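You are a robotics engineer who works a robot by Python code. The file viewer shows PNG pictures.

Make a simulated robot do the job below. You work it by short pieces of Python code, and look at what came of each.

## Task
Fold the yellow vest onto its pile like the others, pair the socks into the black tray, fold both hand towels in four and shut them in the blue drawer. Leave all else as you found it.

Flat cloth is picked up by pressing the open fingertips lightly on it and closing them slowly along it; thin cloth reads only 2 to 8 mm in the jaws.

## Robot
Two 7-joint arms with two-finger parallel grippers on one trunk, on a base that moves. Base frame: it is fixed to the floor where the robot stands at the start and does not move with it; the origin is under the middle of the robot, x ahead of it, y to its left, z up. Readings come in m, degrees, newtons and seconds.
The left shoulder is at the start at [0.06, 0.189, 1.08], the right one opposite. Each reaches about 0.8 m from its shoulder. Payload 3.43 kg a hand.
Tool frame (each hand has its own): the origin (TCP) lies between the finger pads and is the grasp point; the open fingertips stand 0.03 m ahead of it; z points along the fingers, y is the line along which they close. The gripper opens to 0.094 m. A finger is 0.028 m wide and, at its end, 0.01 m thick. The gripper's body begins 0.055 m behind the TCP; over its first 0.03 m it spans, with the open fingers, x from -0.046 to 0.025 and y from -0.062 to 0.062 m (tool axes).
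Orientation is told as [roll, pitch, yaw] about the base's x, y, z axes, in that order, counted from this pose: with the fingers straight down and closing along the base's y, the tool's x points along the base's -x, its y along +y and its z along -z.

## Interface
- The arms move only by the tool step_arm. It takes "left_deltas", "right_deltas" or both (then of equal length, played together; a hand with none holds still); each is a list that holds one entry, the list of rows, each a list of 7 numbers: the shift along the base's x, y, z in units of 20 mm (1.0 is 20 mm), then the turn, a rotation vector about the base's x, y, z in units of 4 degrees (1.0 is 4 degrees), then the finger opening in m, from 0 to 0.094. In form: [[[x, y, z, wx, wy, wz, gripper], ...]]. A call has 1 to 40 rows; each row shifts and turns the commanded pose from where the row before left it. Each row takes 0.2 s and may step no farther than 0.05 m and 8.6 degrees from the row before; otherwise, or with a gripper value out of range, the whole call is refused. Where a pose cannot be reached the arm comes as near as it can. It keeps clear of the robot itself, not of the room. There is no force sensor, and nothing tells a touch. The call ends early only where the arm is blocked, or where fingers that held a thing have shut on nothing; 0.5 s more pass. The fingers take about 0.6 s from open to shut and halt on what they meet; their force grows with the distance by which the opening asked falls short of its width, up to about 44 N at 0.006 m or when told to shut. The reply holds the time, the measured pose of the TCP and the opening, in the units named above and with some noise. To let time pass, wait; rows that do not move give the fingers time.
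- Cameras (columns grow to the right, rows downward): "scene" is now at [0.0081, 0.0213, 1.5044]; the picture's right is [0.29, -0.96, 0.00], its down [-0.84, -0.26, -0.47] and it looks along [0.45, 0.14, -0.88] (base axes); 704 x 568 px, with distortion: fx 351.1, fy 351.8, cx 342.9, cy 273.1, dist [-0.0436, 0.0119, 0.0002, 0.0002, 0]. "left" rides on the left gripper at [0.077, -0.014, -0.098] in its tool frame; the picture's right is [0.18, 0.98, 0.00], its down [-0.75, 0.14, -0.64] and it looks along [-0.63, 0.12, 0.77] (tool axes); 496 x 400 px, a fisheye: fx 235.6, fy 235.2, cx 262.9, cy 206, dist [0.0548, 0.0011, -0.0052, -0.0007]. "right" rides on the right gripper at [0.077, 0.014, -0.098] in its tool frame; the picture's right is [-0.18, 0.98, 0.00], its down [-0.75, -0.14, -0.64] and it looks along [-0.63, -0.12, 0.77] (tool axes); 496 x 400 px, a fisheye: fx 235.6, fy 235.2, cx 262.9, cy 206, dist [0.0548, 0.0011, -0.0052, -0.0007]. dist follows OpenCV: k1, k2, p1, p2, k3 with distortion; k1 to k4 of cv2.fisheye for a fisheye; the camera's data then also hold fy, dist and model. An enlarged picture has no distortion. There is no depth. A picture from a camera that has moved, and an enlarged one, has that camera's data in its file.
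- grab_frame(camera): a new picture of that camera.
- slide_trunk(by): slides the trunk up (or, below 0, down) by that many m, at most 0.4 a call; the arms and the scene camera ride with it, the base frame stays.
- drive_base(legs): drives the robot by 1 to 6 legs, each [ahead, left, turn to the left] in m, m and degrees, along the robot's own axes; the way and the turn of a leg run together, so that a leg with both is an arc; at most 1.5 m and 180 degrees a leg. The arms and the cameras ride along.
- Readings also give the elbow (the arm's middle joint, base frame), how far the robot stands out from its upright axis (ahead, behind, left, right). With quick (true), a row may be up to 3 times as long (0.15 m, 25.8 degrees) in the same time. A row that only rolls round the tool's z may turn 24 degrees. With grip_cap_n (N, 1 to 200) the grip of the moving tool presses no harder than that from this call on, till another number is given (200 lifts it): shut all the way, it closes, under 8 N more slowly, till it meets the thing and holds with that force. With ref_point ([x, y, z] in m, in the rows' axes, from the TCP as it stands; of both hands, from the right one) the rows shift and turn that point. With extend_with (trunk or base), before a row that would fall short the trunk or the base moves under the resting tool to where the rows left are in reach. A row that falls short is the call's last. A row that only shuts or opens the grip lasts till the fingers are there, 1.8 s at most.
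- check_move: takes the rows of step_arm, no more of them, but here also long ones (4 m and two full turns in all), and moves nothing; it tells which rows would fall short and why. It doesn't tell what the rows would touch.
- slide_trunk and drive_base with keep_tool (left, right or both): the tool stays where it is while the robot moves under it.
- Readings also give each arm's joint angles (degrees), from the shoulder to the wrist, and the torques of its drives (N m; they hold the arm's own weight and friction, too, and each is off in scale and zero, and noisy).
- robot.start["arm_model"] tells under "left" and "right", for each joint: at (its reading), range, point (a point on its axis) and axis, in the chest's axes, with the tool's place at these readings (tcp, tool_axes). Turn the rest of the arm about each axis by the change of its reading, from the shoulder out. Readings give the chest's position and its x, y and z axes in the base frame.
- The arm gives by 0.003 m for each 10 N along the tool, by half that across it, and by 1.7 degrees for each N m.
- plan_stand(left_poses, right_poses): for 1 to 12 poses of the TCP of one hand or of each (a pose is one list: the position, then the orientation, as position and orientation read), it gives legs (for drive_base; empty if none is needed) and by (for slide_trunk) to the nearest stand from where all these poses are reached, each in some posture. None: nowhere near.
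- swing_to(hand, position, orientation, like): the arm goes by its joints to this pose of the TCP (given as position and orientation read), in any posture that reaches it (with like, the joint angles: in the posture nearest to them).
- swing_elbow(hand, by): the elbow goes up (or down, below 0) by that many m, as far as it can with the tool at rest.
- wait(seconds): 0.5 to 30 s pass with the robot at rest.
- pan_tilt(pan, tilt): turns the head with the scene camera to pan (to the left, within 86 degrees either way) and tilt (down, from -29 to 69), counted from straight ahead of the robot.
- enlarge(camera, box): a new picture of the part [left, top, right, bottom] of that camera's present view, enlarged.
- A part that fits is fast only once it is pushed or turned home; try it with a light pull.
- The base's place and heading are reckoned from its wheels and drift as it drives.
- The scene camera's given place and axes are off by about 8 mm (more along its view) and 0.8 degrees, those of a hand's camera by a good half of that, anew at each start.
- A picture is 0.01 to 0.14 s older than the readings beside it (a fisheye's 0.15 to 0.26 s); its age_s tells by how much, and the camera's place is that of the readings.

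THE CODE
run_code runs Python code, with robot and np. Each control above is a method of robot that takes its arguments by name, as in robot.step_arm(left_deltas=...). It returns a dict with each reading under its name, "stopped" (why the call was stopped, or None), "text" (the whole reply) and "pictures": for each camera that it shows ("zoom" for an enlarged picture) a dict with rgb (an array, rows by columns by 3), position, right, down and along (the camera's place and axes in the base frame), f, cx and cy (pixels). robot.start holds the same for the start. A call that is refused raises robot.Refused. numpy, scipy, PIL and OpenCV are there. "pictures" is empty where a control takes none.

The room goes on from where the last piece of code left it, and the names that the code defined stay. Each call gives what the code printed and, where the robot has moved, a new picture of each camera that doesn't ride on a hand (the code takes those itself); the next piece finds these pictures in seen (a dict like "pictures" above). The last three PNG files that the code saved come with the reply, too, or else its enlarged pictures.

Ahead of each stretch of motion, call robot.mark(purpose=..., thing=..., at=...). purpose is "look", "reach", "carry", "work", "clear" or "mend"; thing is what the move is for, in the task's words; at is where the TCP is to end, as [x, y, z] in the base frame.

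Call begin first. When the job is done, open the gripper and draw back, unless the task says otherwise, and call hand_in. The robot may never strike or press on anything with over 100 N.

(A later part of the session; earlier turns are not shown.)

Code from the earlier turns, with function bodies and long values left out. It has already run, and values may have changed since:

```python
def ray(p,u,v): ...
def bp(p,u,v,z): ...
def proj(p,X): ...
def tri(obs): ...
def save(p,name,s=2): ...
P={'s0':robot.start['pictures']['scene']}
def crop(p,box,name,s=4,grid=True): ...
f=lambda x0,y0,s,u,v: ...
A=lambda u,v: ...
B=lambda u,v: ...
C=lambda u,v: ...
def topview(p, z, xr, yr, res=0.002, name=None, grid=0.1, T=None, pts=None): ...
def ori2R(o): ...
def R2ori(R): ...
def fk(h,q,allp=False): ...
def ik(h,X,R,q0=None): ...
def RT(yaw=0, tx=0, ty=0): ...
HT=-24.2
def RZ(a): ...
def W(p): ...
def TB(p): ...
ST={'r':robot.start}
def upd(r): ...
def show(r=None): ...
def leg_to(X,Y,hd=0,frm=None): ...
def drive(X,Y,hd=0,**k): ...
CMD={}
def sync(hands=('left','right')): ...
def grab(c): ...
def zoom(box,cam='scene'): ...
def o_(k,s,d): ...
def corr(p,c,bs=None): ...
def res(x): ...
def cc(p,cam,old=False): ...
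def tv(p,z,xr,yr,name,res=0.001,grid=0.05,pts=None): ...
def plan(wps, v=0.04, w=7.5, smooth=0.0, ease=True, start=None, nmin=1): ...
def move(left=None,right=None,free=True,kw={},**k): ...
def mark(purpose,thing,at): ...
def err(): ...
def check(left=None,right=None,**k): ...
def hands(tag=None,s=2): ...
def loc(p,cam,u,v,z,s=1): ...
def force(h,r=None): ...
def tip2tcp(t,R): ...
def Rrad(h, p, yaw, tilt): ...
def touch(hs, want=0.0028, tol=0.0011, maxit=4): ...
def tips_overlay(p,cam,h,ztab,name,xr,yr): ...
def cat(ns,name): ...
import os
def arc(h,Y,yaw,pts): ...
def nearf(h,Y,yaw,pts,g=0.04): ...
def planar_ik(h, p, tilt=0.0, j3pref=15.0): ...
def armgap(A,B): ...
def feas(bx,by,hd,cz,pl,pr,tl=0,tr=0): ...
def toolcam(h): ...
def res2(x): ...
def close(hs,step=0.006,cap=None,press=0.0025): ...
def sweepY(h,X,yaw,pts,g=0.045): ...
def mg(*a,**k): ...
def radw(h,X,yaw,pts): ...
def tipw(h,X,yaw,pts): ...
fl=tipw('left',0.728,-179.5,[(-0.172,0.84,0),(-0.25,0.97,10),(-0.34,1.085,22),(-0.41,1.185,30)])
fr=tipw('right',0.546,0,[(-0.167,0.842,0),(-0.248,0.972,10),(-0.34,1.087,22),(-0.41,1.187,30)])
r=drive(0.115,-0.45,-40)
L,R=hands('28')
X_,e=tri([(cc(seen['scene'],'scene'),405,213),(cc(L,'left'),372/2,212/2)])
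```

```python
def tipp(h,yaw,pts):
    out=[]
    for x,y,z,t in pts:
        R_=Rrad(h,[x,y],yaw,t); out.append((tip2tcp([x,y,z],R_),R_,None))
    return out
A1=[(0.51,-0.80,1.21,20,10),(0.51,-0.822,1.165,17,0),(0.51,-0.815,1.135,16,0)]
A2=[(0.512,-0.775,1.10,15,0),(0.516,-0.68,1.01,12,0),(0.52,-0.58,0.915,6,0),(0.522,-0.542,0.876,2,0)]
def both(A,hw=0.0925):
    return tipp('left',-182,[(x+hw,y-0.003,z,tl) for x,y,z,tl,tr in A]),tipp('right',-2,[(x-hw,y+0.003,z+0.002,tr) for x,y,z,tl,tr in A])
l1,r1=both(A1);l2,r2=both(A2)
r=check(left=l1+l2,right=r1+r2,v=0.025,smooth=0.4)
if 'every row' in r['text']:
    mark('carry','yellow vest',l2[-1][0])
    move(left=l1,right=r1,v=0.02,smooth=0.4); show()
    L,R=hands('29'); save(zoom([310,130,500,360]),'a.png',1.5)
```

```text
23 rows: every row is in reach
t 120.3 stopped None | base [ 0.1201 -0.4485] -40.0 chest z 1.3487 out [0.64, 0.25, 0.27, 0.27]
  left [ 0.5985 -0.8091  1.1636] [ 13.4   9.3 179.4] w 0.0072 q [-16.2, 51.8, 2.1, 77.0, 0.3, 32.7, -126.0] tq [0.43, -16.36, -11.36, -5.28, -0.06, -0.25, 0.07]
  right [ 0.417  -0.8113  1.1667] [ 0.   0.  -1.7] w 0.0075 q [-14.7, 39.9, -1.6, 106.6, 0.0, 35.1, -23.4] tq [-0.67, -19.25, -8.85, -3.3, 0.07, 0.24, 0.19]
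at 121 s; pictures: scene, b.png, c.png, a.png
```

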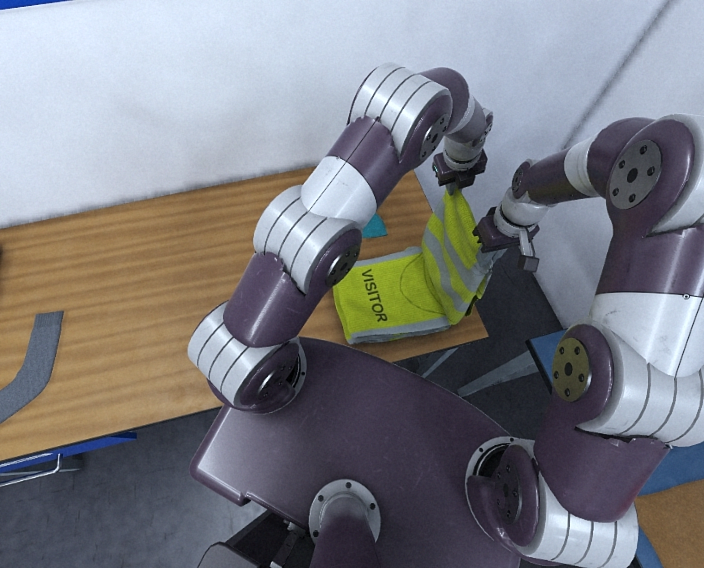

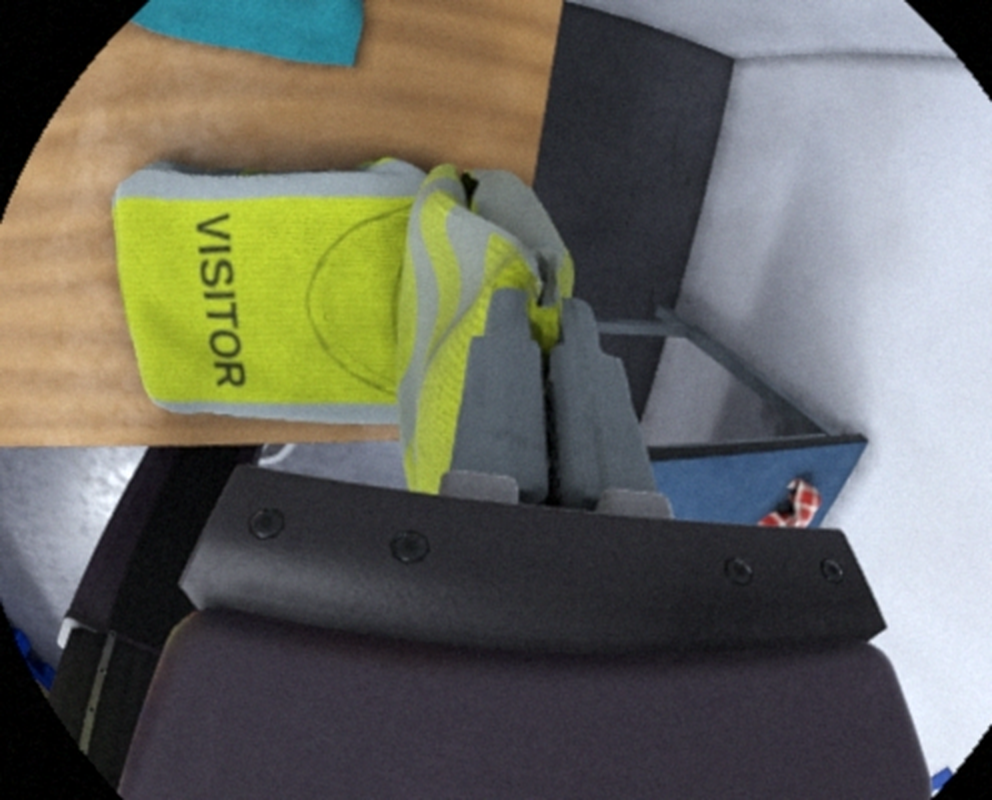

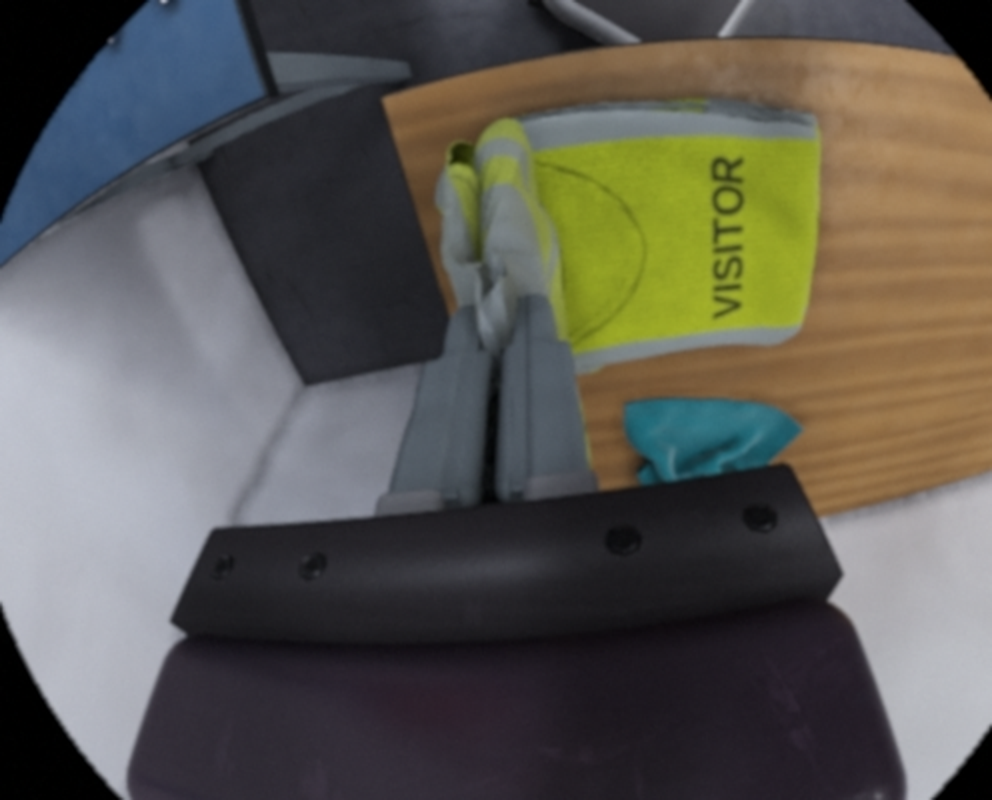

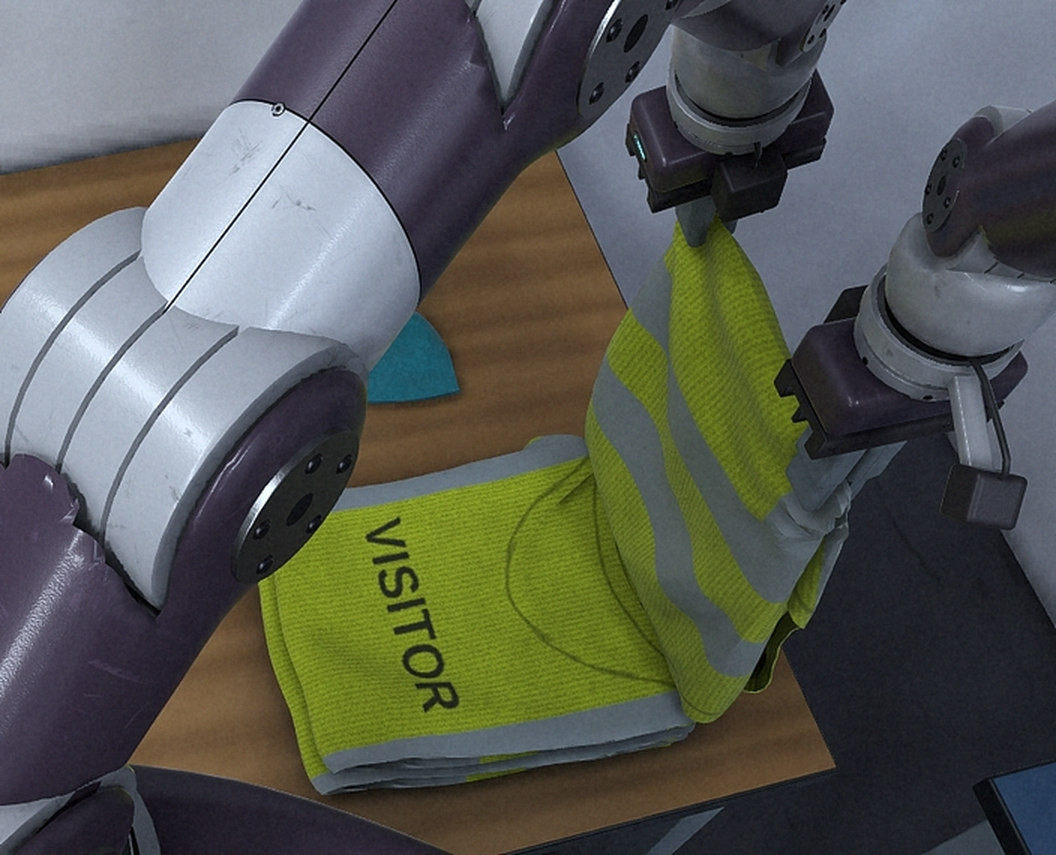

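```python
A2=[(0.512,-0.78,1.095,15,0),(0.516,-0.69,1.005,12,0),(0.52,-0.60,0.925,6,0),(0.522,-0.562,0.895,3,0)]
l2,r2=both(A2)
move(left=l2,right=r2,v=0.02,smooth=0.4); show()
L,R=hands('30'); P['z30']=zoom([310,200,500,360]); save(P['z30'],'a.png',1.5)
```

```text
t 125.8 stopped None | base [ 0.1201 -0.4485] -40.0 chest z 1.3488 out [0.53, 0.25, 0.32, 0.28]
  left [ 0.613  -0.5639  0.9252] [  1.3   2.5 177.6] w 0.0072 q [5.8, 65.9, 19.1, 85.8, -2.4, 6.2, -146.1] tq [0.54, -14.55, -8.41, -1.97, -0.09, 0.02, 0.1]
  right [ 0.4301 -0.5582  0.9273] [ 0.2  0.1 -2.1] w 0.0075 q [-50.9, 70.9, 9.4, 89.8, 1.0, 9.9, 12.3] tq [-0.61, -21.24, -8.35, -1.22, 0.14, 0.27, 0.11]
at 126 s; pictures: scene, b.png, c.png, a.png
```

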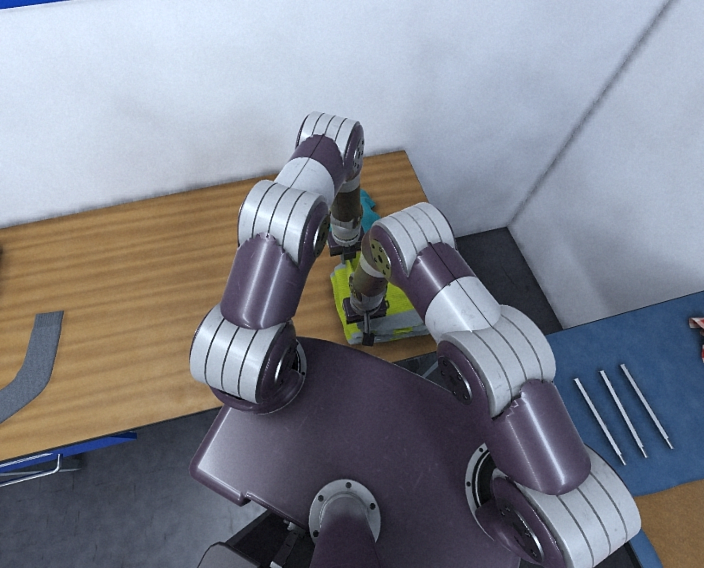

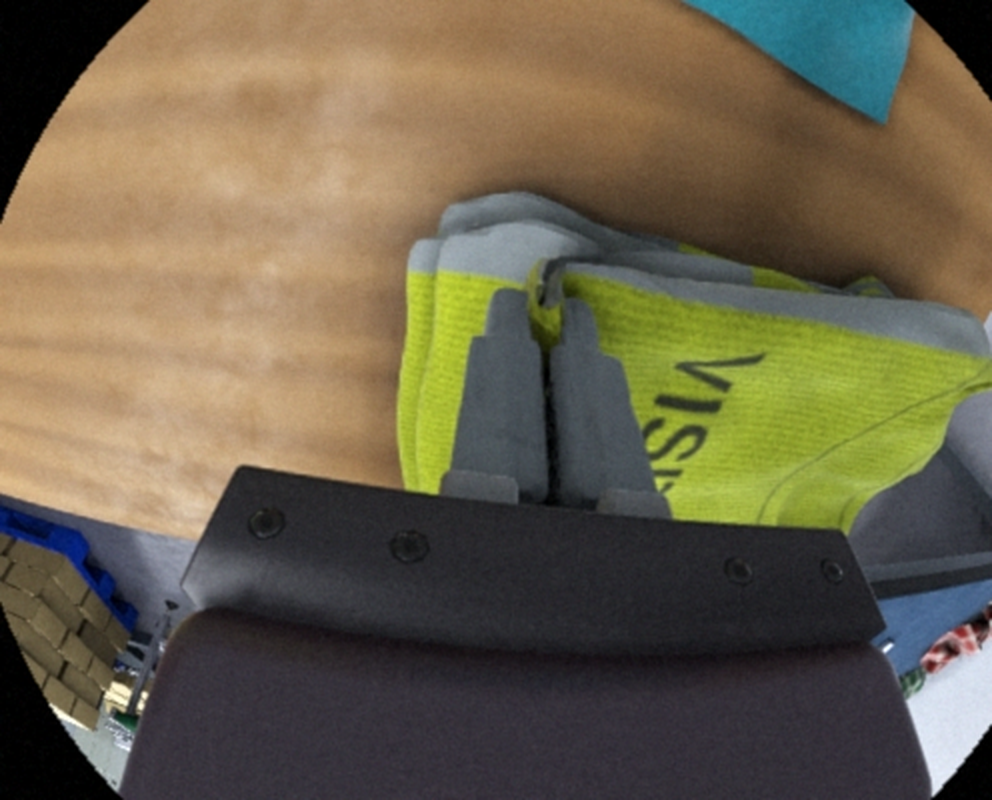

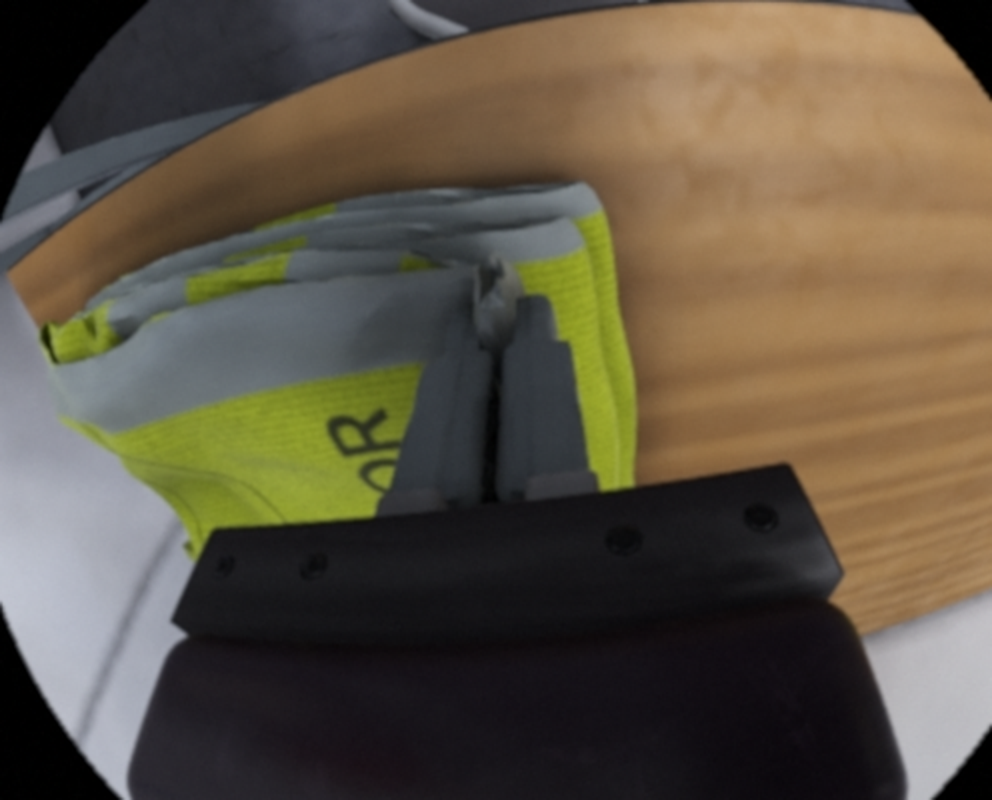

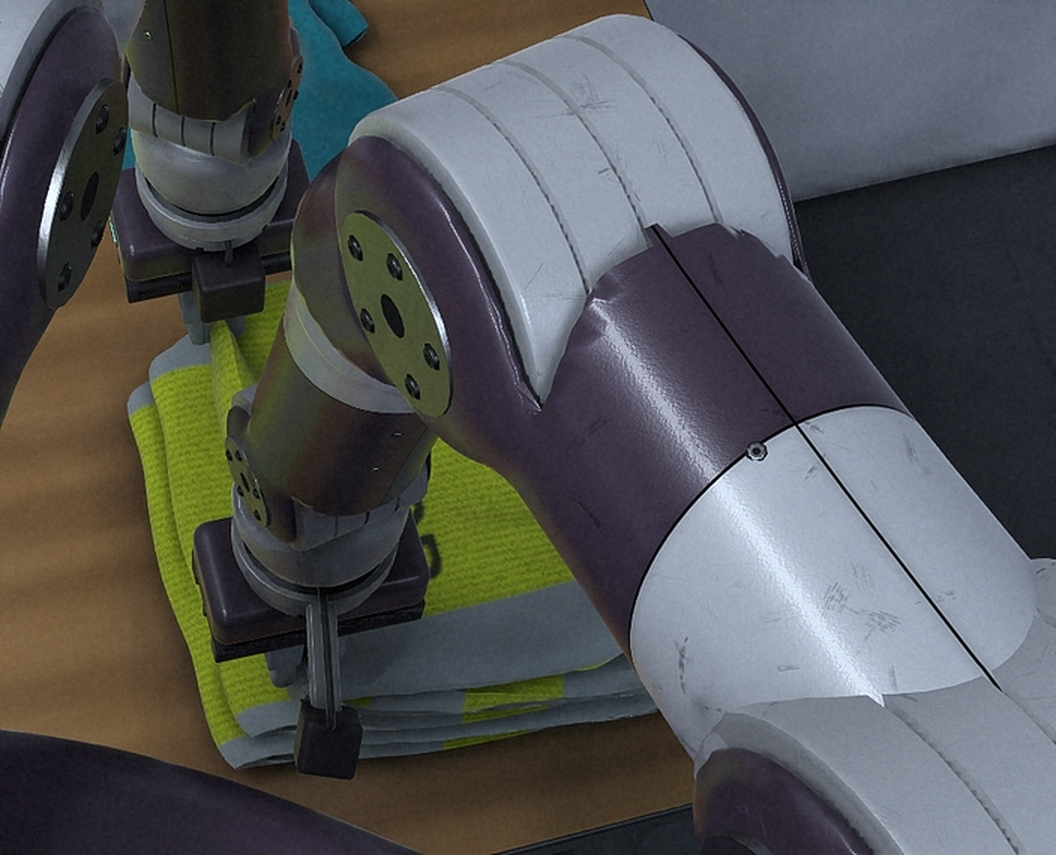

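```python
l2,r2=both([(0.523,-0.546,0.873,1,0)])
move(left=l2,right=r2,v=0.012)
mark('clear','yellow vest',[0.60,-0.45,1.0])
a=CMD['left'][0].copy();b=CMD['right'][0].copy()
move(left=[(a+[0,0.004,0.002],None,0.022),(a+[0,0.012,0.006],None,0.045)],right=[(b+[0,0.004,0.002],None,0.022),(b+[0,0.012,0.006],None,0.045)],nmin=3,free=False)
L,R=hands('31'); show()
```

```text
t 128.9 stopped None | base [ 0.1201 -0.4485] -40.0 chest z 1.349 out [0.52, 0.25, 0.34, 0.28]
  left [ 0.6152 -0.5373  0.9088] [  0.7   0.7 178.1] w 0.045 q [9.5, 68.7, 19.0, 84.7, 1.8, 6.6, -153.4] tq [0.39, -14.51, -7.92, -1.58, 0.02, 0.03, 0.06]
  right [ 0.4304 -0.5313  0.9113] [-0.2 -0.1 -2.1] w 0.0447 q [-54.9, 74.3, 8.9, 86.0, -1.4, 10.7, 18.6] tq [0.49, -20.8, -8.29, -2.16, 0.14, 0.19, 0.04]
at 129 s; pictures: scene, b.png, c.png
```

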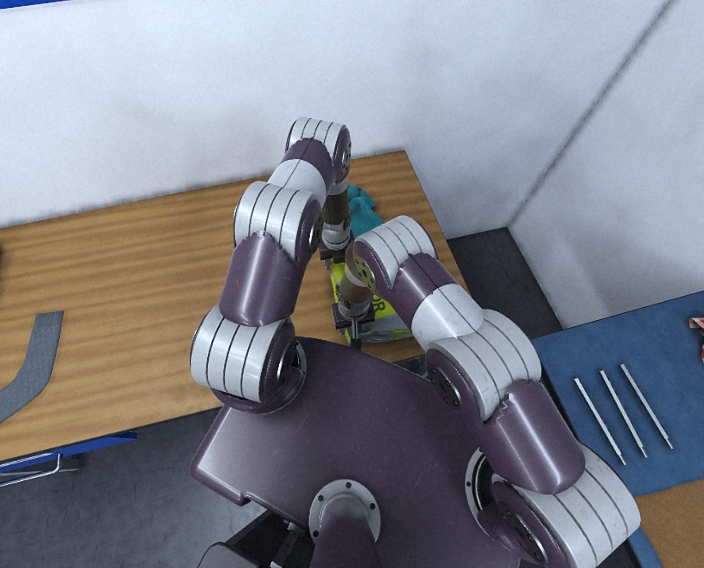

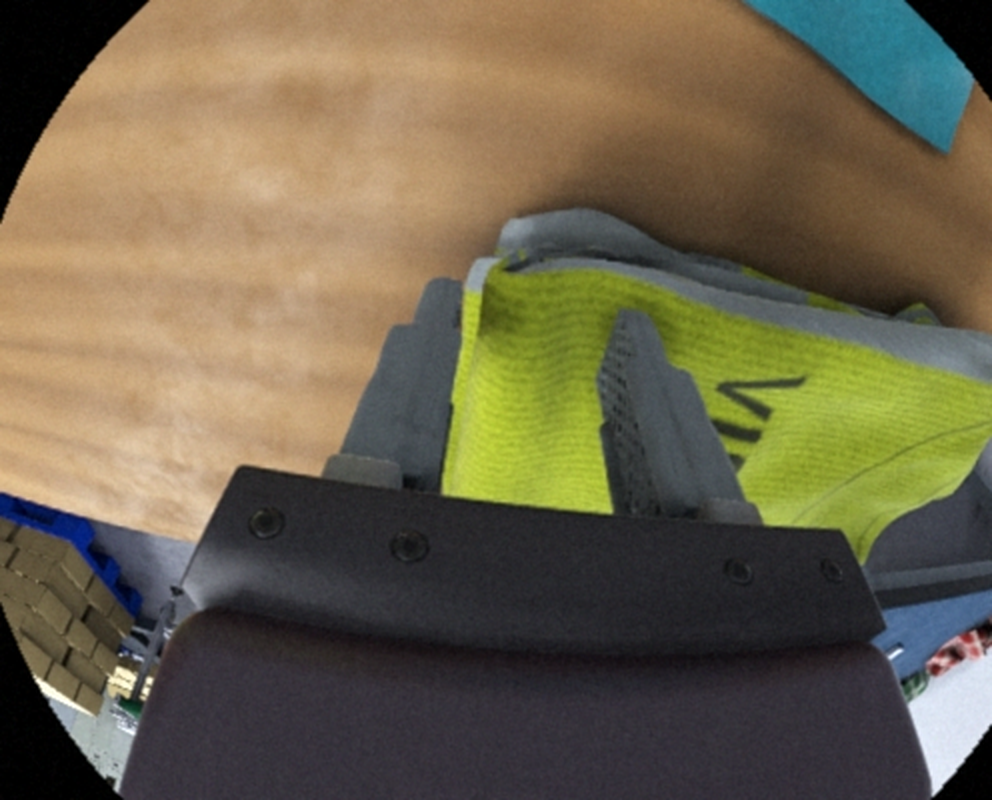

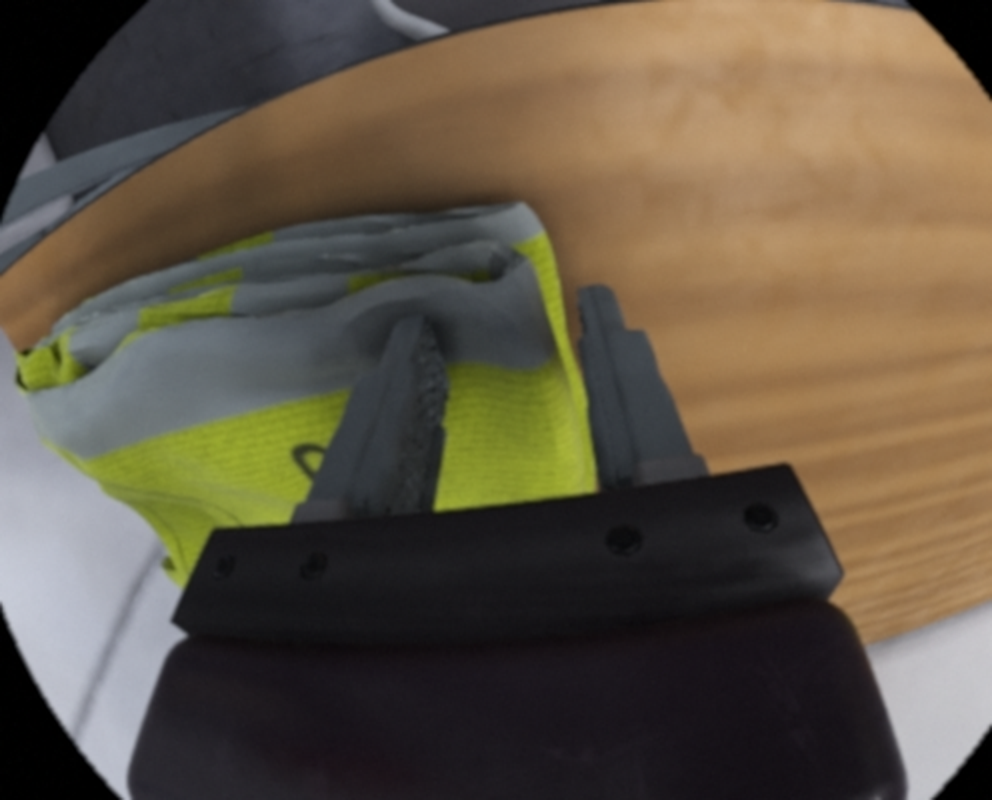

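```python
def rob(x,y,z):
    b=ST['r']['robot x, y, heading']; return TB([b[0],b[1],0])+RZ(b[2]-HT)@[x,y,z]
def hd(): return ST['r']['robot x, y, heading'][2]-HT
a=CMD['left'][0].copy();b=CMD['right'][0].copy()
wl=[(a+[0,0.008,0.05],None,None),(rob(0.36,0.32,1.02),RT(-150),0.05),(rob(0.30,0.38,1.05),RT(hd()-70),None)]
wr=[(b+[0,0.008,0.05],None,None),(rob(0.33,-0.02,1.02),RT(5),0.05),(rob(0.33,-0.30,1.05),RT(hd()+60),None)]
r=check(left=wl,right=wr,smooth=0.8)
if 'every row' in r['text']:
    move(left=wl,right=wr,smooth=0.8); show()
    P['z32']=zoom([310,215,500,360]); save(P['z32'],'a.png',1.7)
    tv(cc(P['z32'],'scene'),0.865,(0.3,0.75),(-0.95,-0.42),'b.png',res=0.0005)
    save(zoom([560,260,704,480]),'c.png',1.3)
```

```text
15 rows: every row is in reach
t 133.0 stopped None | base [ 0.1201 -0.4485] -40.0 chest z 1.3473 out [0.39, 0.25, 0.48, 0.38]
  left [ 0.5935 -0.3506  1.05  ] [  -0.3    0.  -109.8] w 0.051 q [38.7, 37.9, 21.8, 115.5, -0.4, 4.9, -108.4] tq [0.4, -11.7, -7.4, -1.22, -0.05, 0.06, 0.1]
  right [ 0.1793 -0.8908  1.0495] [ 0.  -0.1 20. ] w 0.0507 q [22.3, 40.8, 15.9, 123.6, -22.1, -0.3, -60.0] tq [-0.43, -16.27, -7.07, -1.04, 0.15, 0.12, 0.19]
at 133 s; pictures: scene, a.png, b.png, c.png
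```

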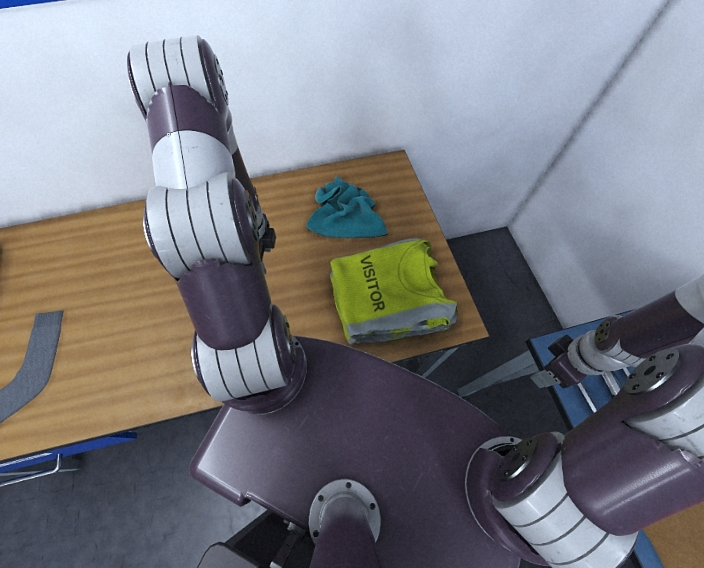

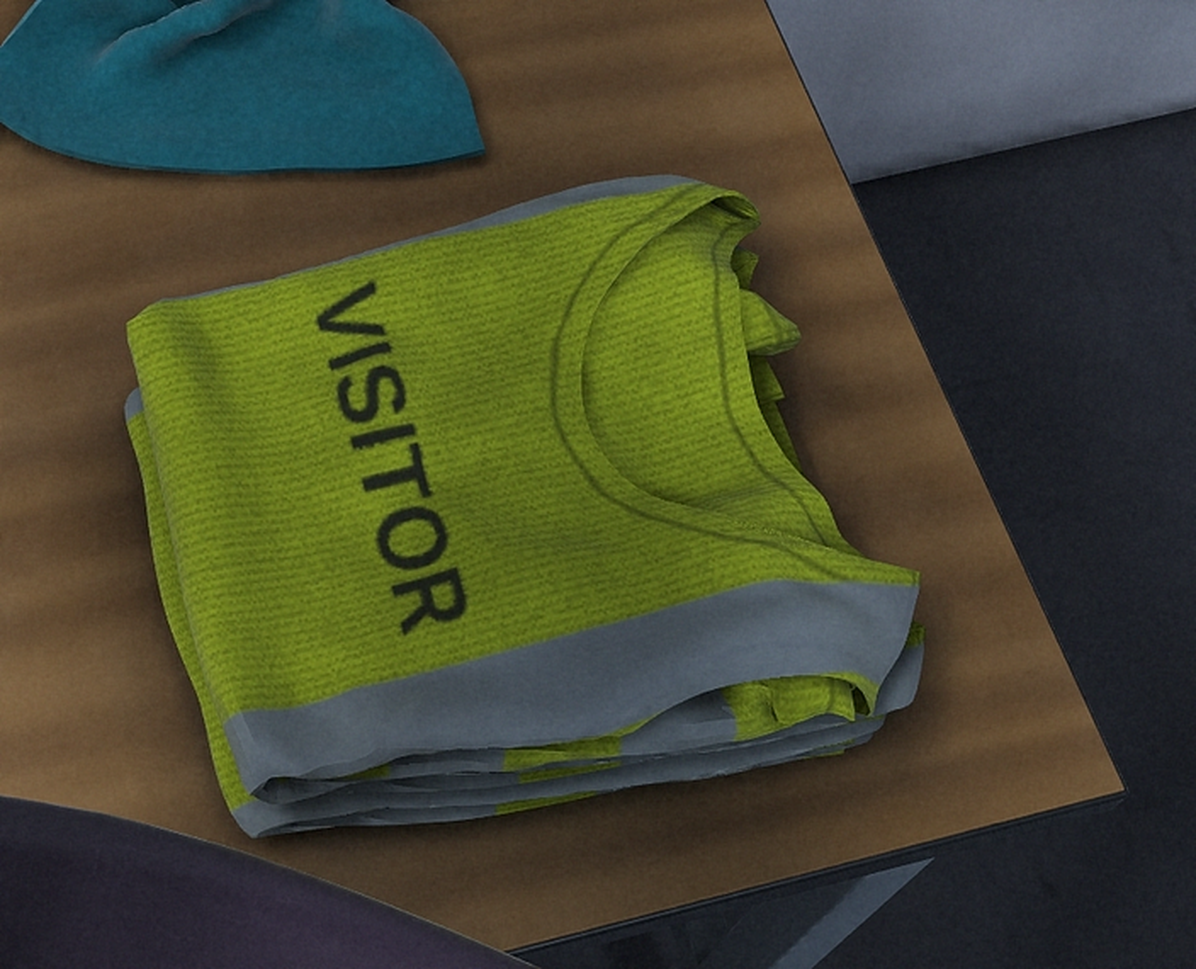

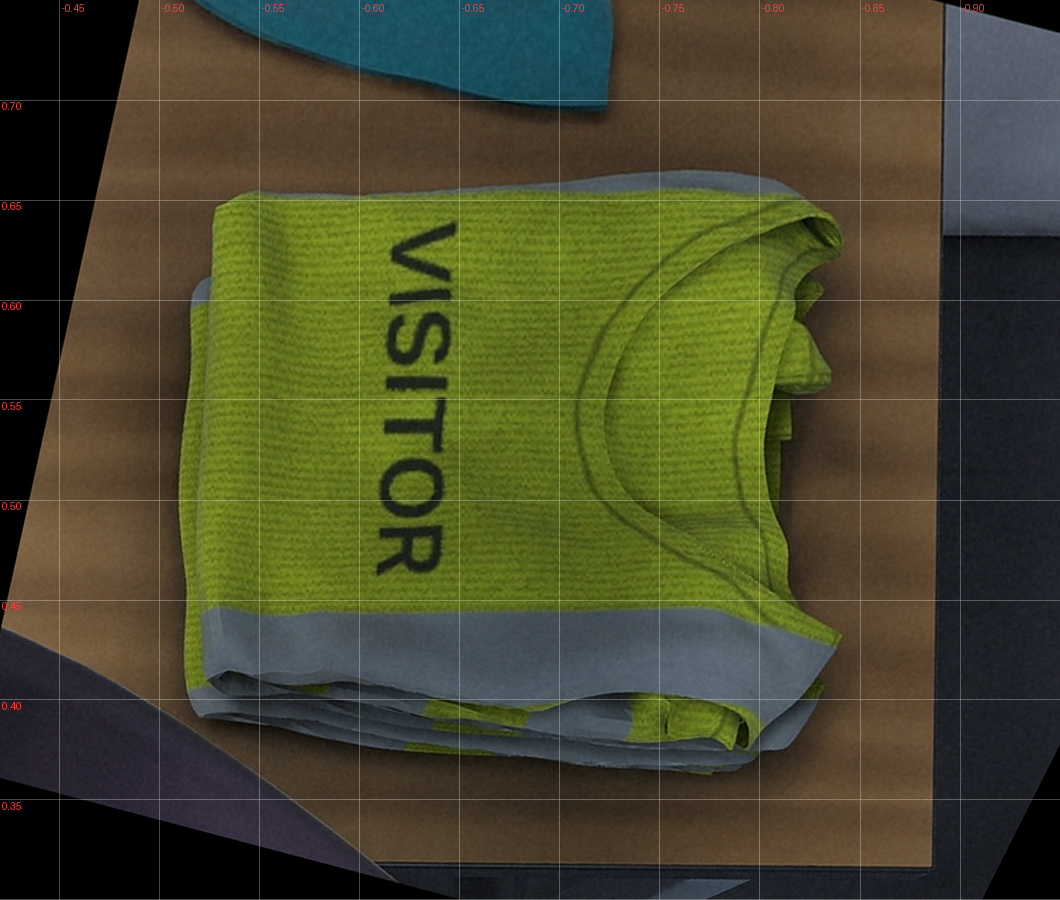

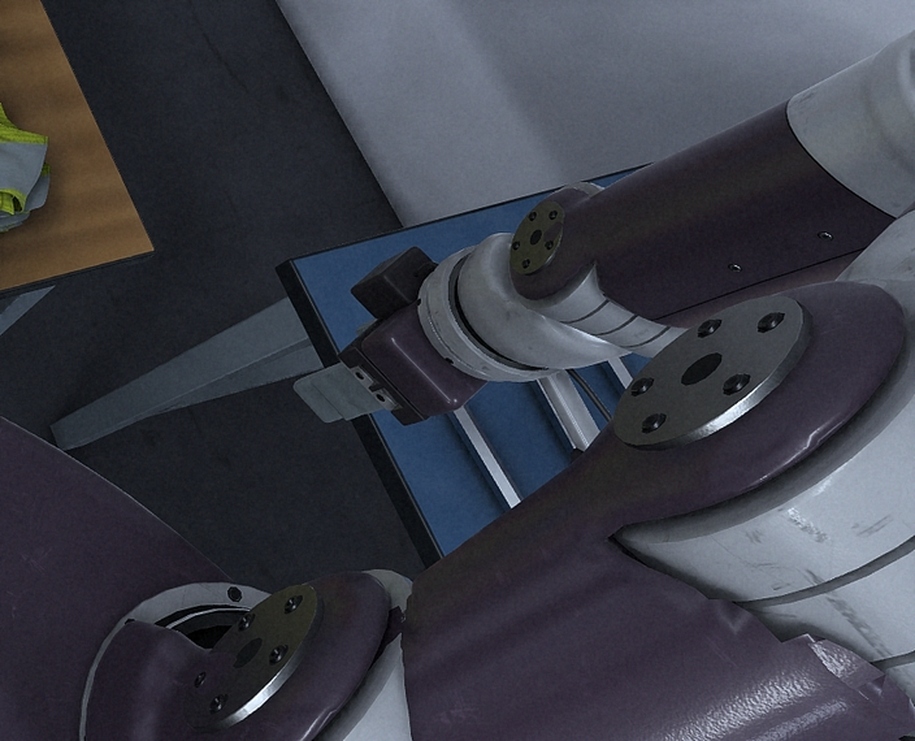

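```python
P['z32t']=zoom([295,165,400,245])
mark('look','second hand towel',CMD['right'][0])
r=upd(robot.pan_tilt(pan=-80,tilt=35))
```

```text
at 135 s; pictures: scene, 198_zoom.png
```

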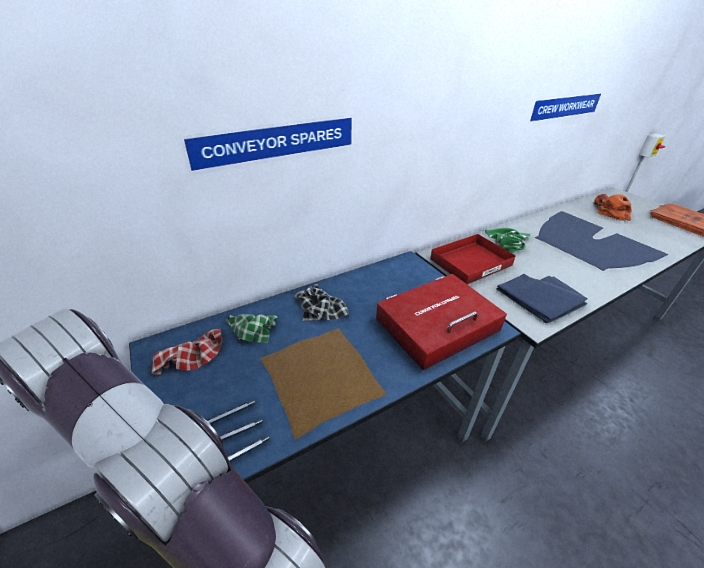

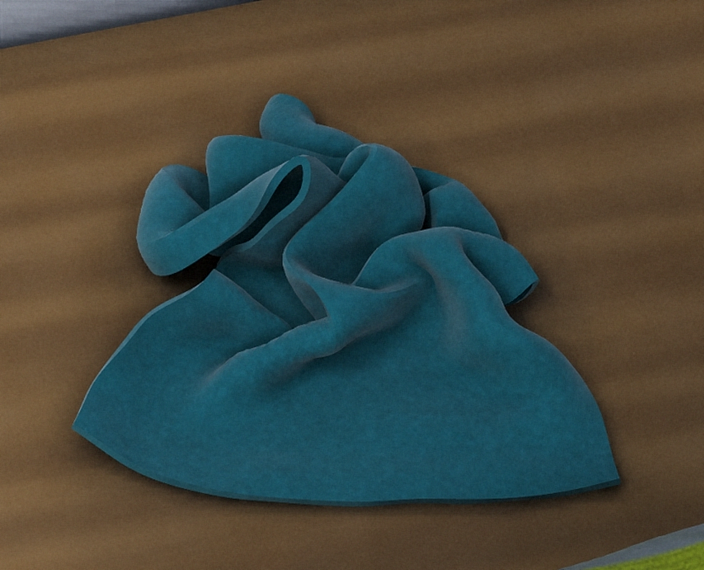

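```python
P['s33']=seen['scene']
save(zoom([140,270,400,450]),'a.png',1.7)
save(zoom([425,205,600,325]),'b.png',1.7)
save(zoom([570,175,704,275]),'c.png',1.7)
```

```text
at 135 s; pictures: a.png, b.png, c.png
```

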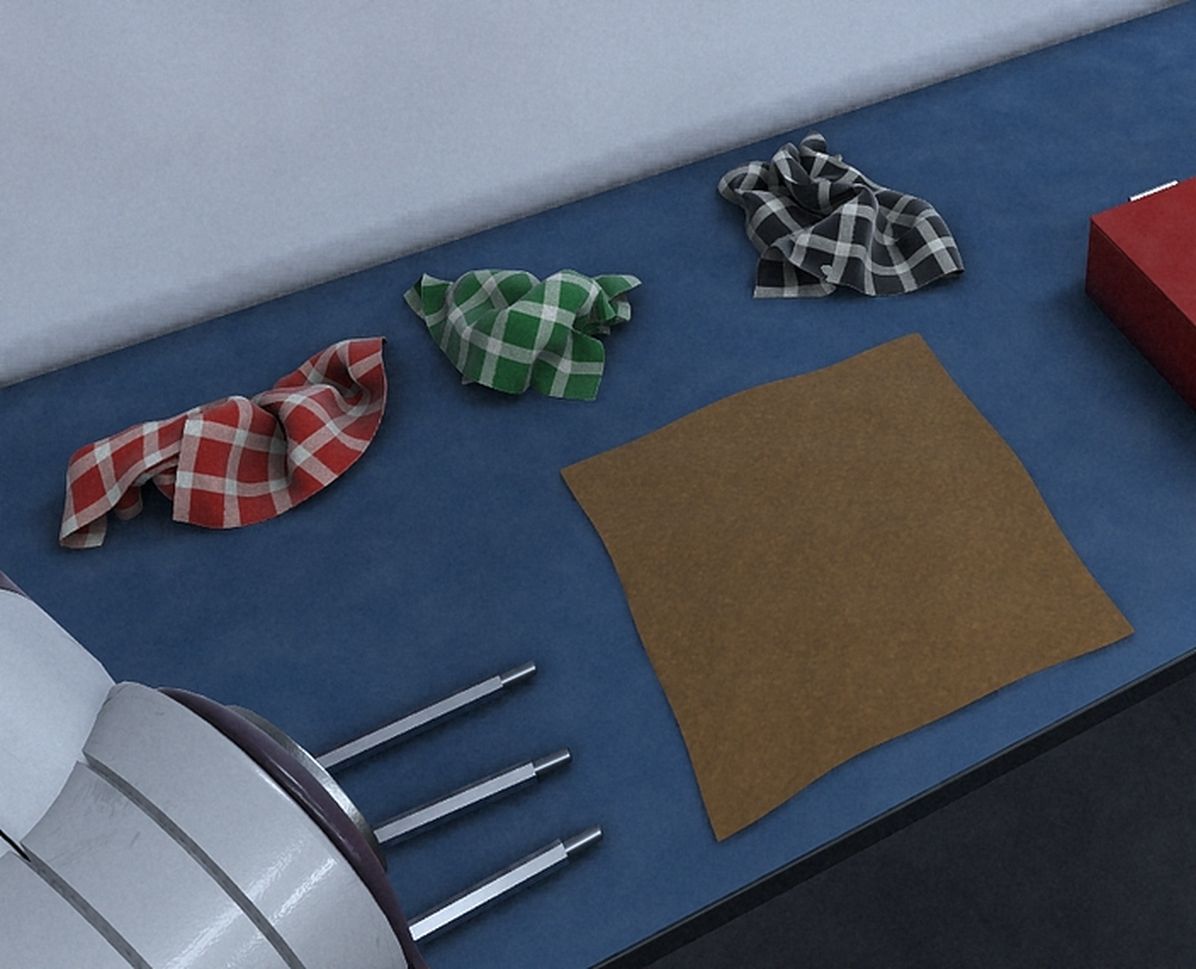

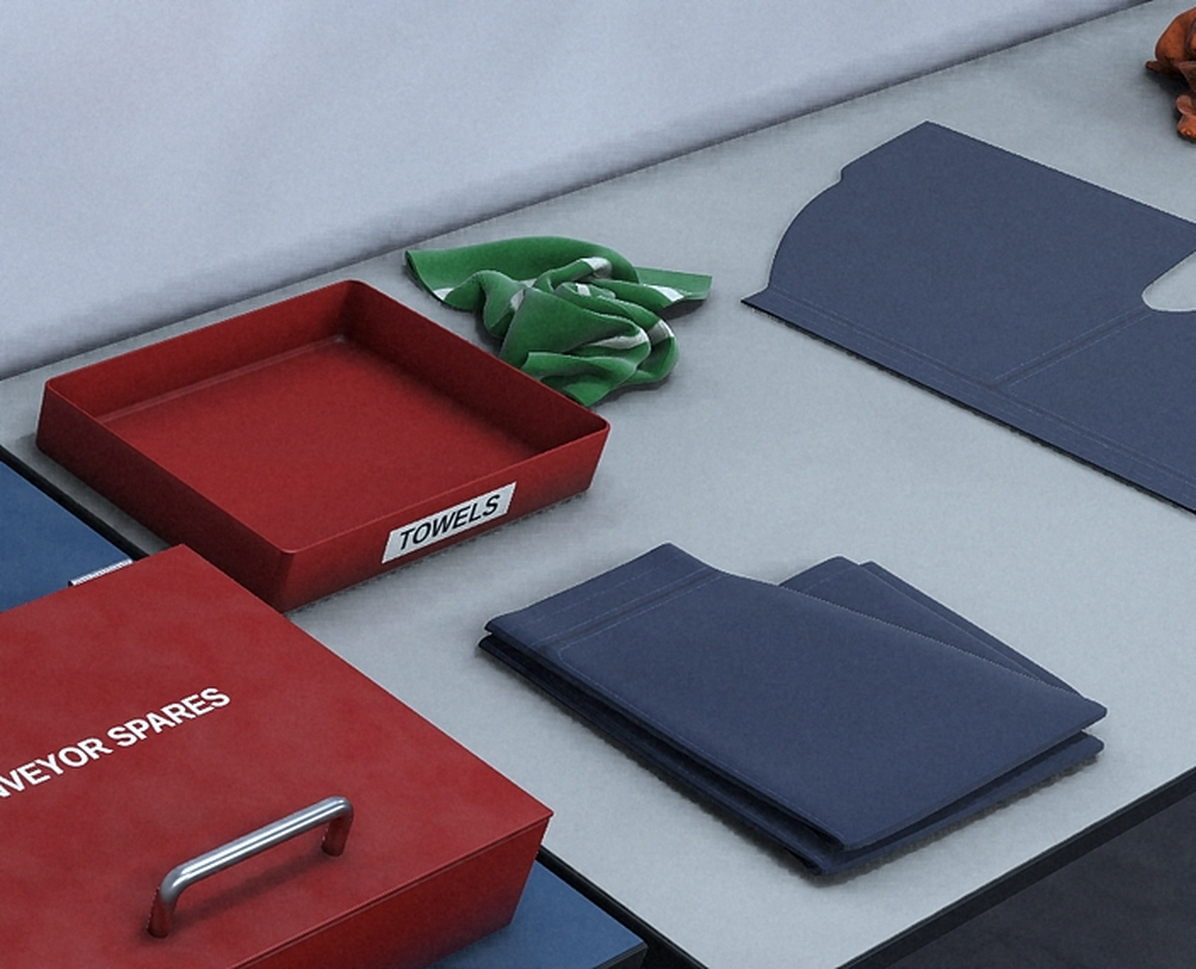

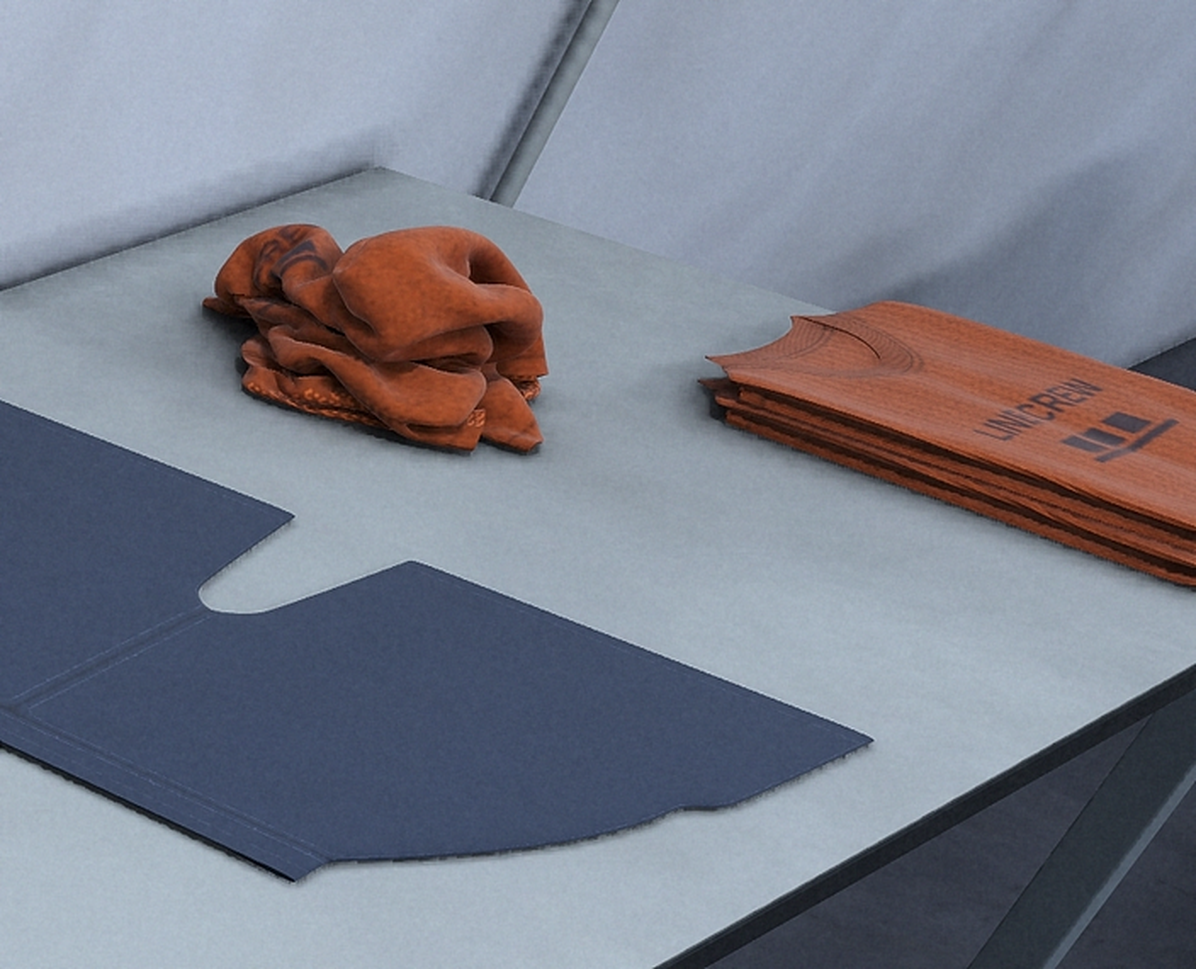

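```python
tv(cc(P['z2c'],'scene',True),0.803,(0.3,1.1),(0.15,0.85),'a.png',res=0.0008)
tv(cc(P['s0'],'scene',True),0.803,(0.3,1.1),(0.15,0.85),'d.png',res=0.0008)
cat(['a.png','d.png'],'a.png'); os.remove('d.png')
```

```text
at 135 s; pictures: a.png
```

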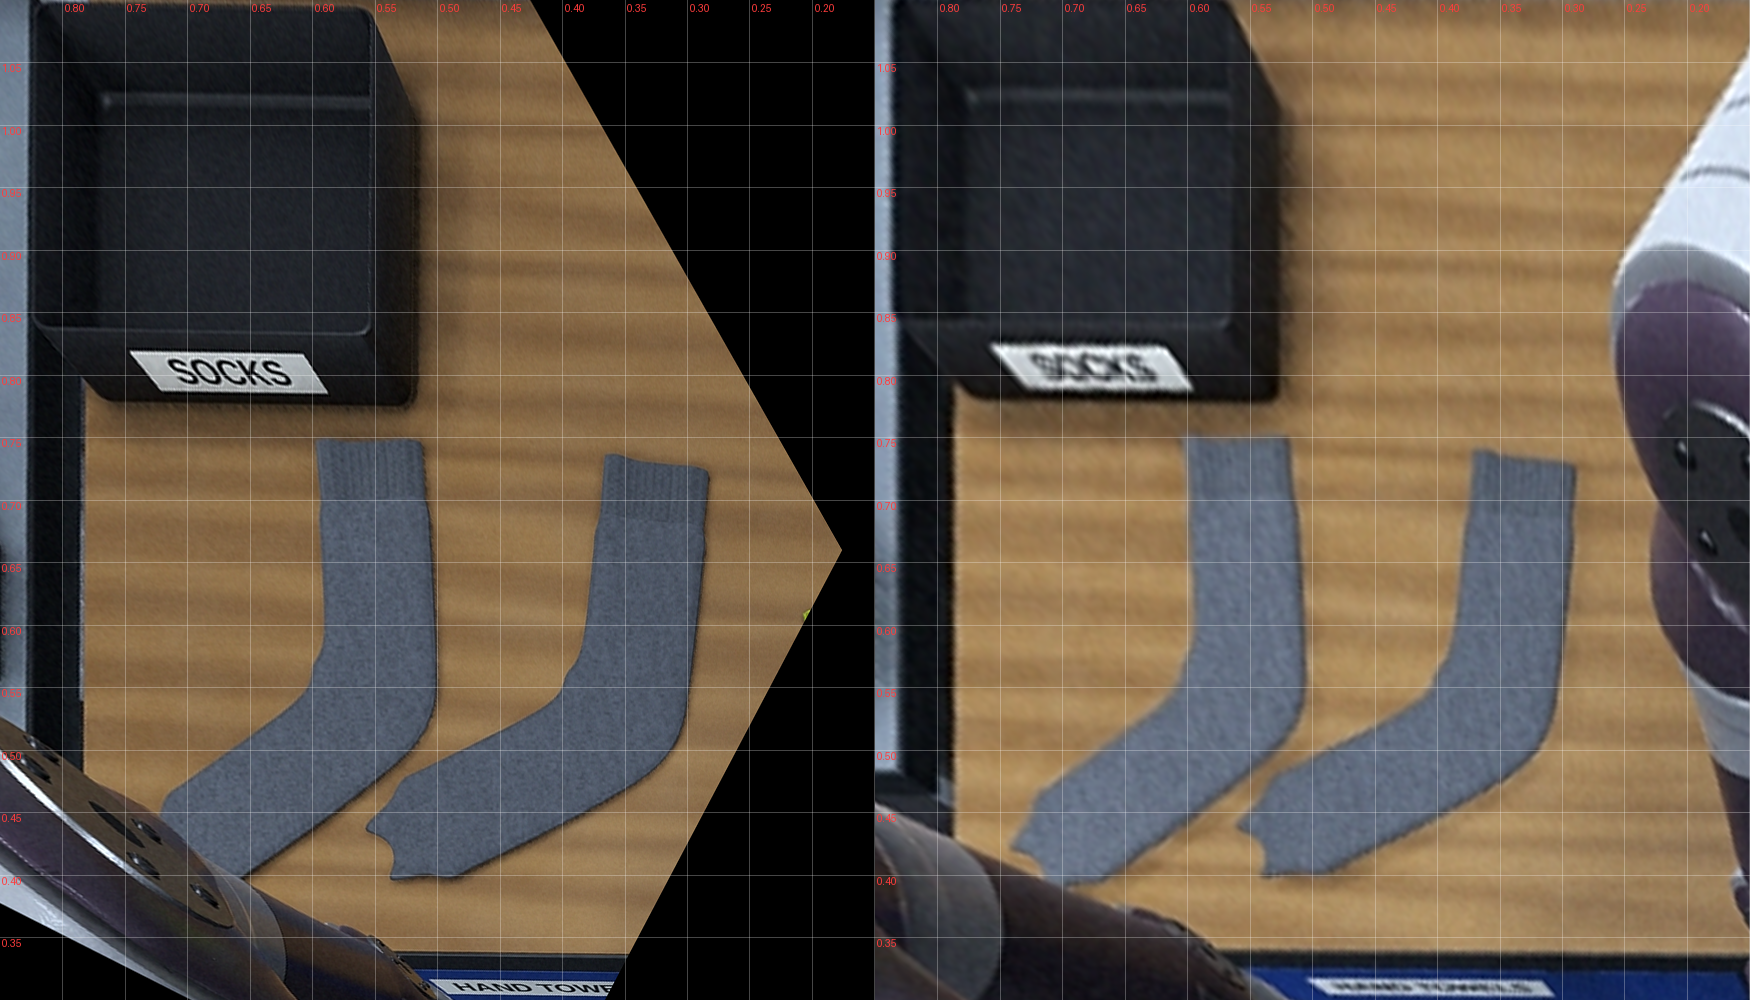

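```python
print('leg foot',TB(bp(P['l0'],301,139.5,0)),TB(bp(P['r0'],401,131,0)),TB(bp(P['s0'],281,279,0)))
print('handle',TB(tri([A_ for A_ in [(cc(P['s0'],'scene'),323.3,268.8),(cc(P['r0'],'right'),443.3,192.8)]])[0]))
mark('reach','socks',[0.72,0.325,1.0])
b=ST['r']['robot x, y, heading']
l1=leg_to(0.10,0.0,0); mid=[*W([0.10,0.0,0])[:2],HT]
l2=leg_to(0.19,0.39,30,frm=mid)
print(l1,l2)
r=upd(robot.drive_base(legs=[l1,l2])); sync(); show()
r=upd(robot.pan_tilt(pan=-5,tilt=62))
```

```text
leg foot [0.3591 0.7063 0.    ] [0.3819 0.7393 0.    ] [0.3843 0.7539 0.    ]
handle [0.3015 0.3541 0.6822]
[-0.1758239587683526, 0.4231015917870608, 40.0] [0.19003613674078512, 0.35748701559424934, 30.0]
t 140.6 stopped None | base [0.1842 0.3992] 30.6 chest z 1.3474 out [0.39, 0.26, 0.48, 0.38]
  left [0.2487 0.8823 1.0497] [ -0.3   0.1 -39.6] w 0.051 q [38.6, 37.9, 21.9, 115.5, -1.7, 4.8, -107.0] tq [0.76, -12.01, -7.27, -0.95, 0.1, 0.0, 0.03]
  right [0.6177 0.3106 1.0498] [ 0.1  0.  90.3] w 0.0507 q [22.3, 41.7, 14.3, 124.3, -22.2, -0.4, -59.9] tq [0.43, -16.63, -6.45, -0.91, 0.05, 0.01, 0.12]
at 142 s; pictures: scene
```

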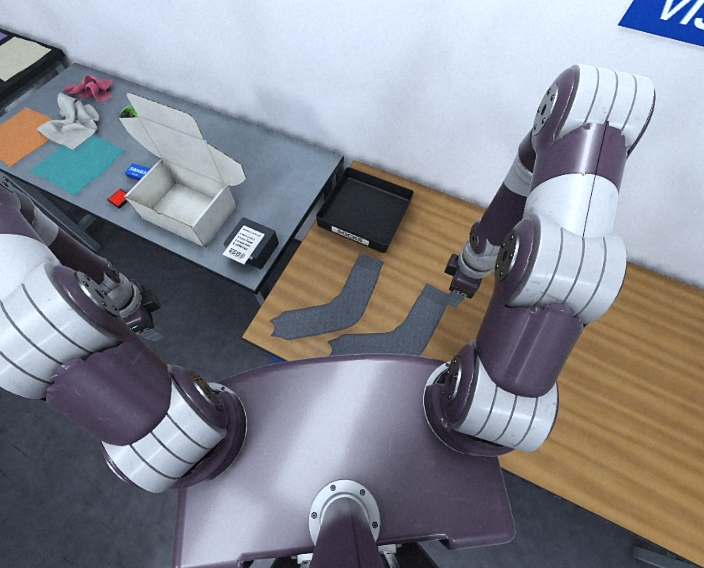

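```python
P['s34']=seen['scene']; P['z34']=zoom([250,155,470,365])
tv(cc(P['z34'],'scene'),0.803,(0.33,1.08),(0.22,0.82),'a.png',res=0.0006)
P['z34w']=zoom([15,65,150,185]); save(P['z34w'],'b.png',1.7)
```

```text
at 142 s; pictures: a.png, b.png
```

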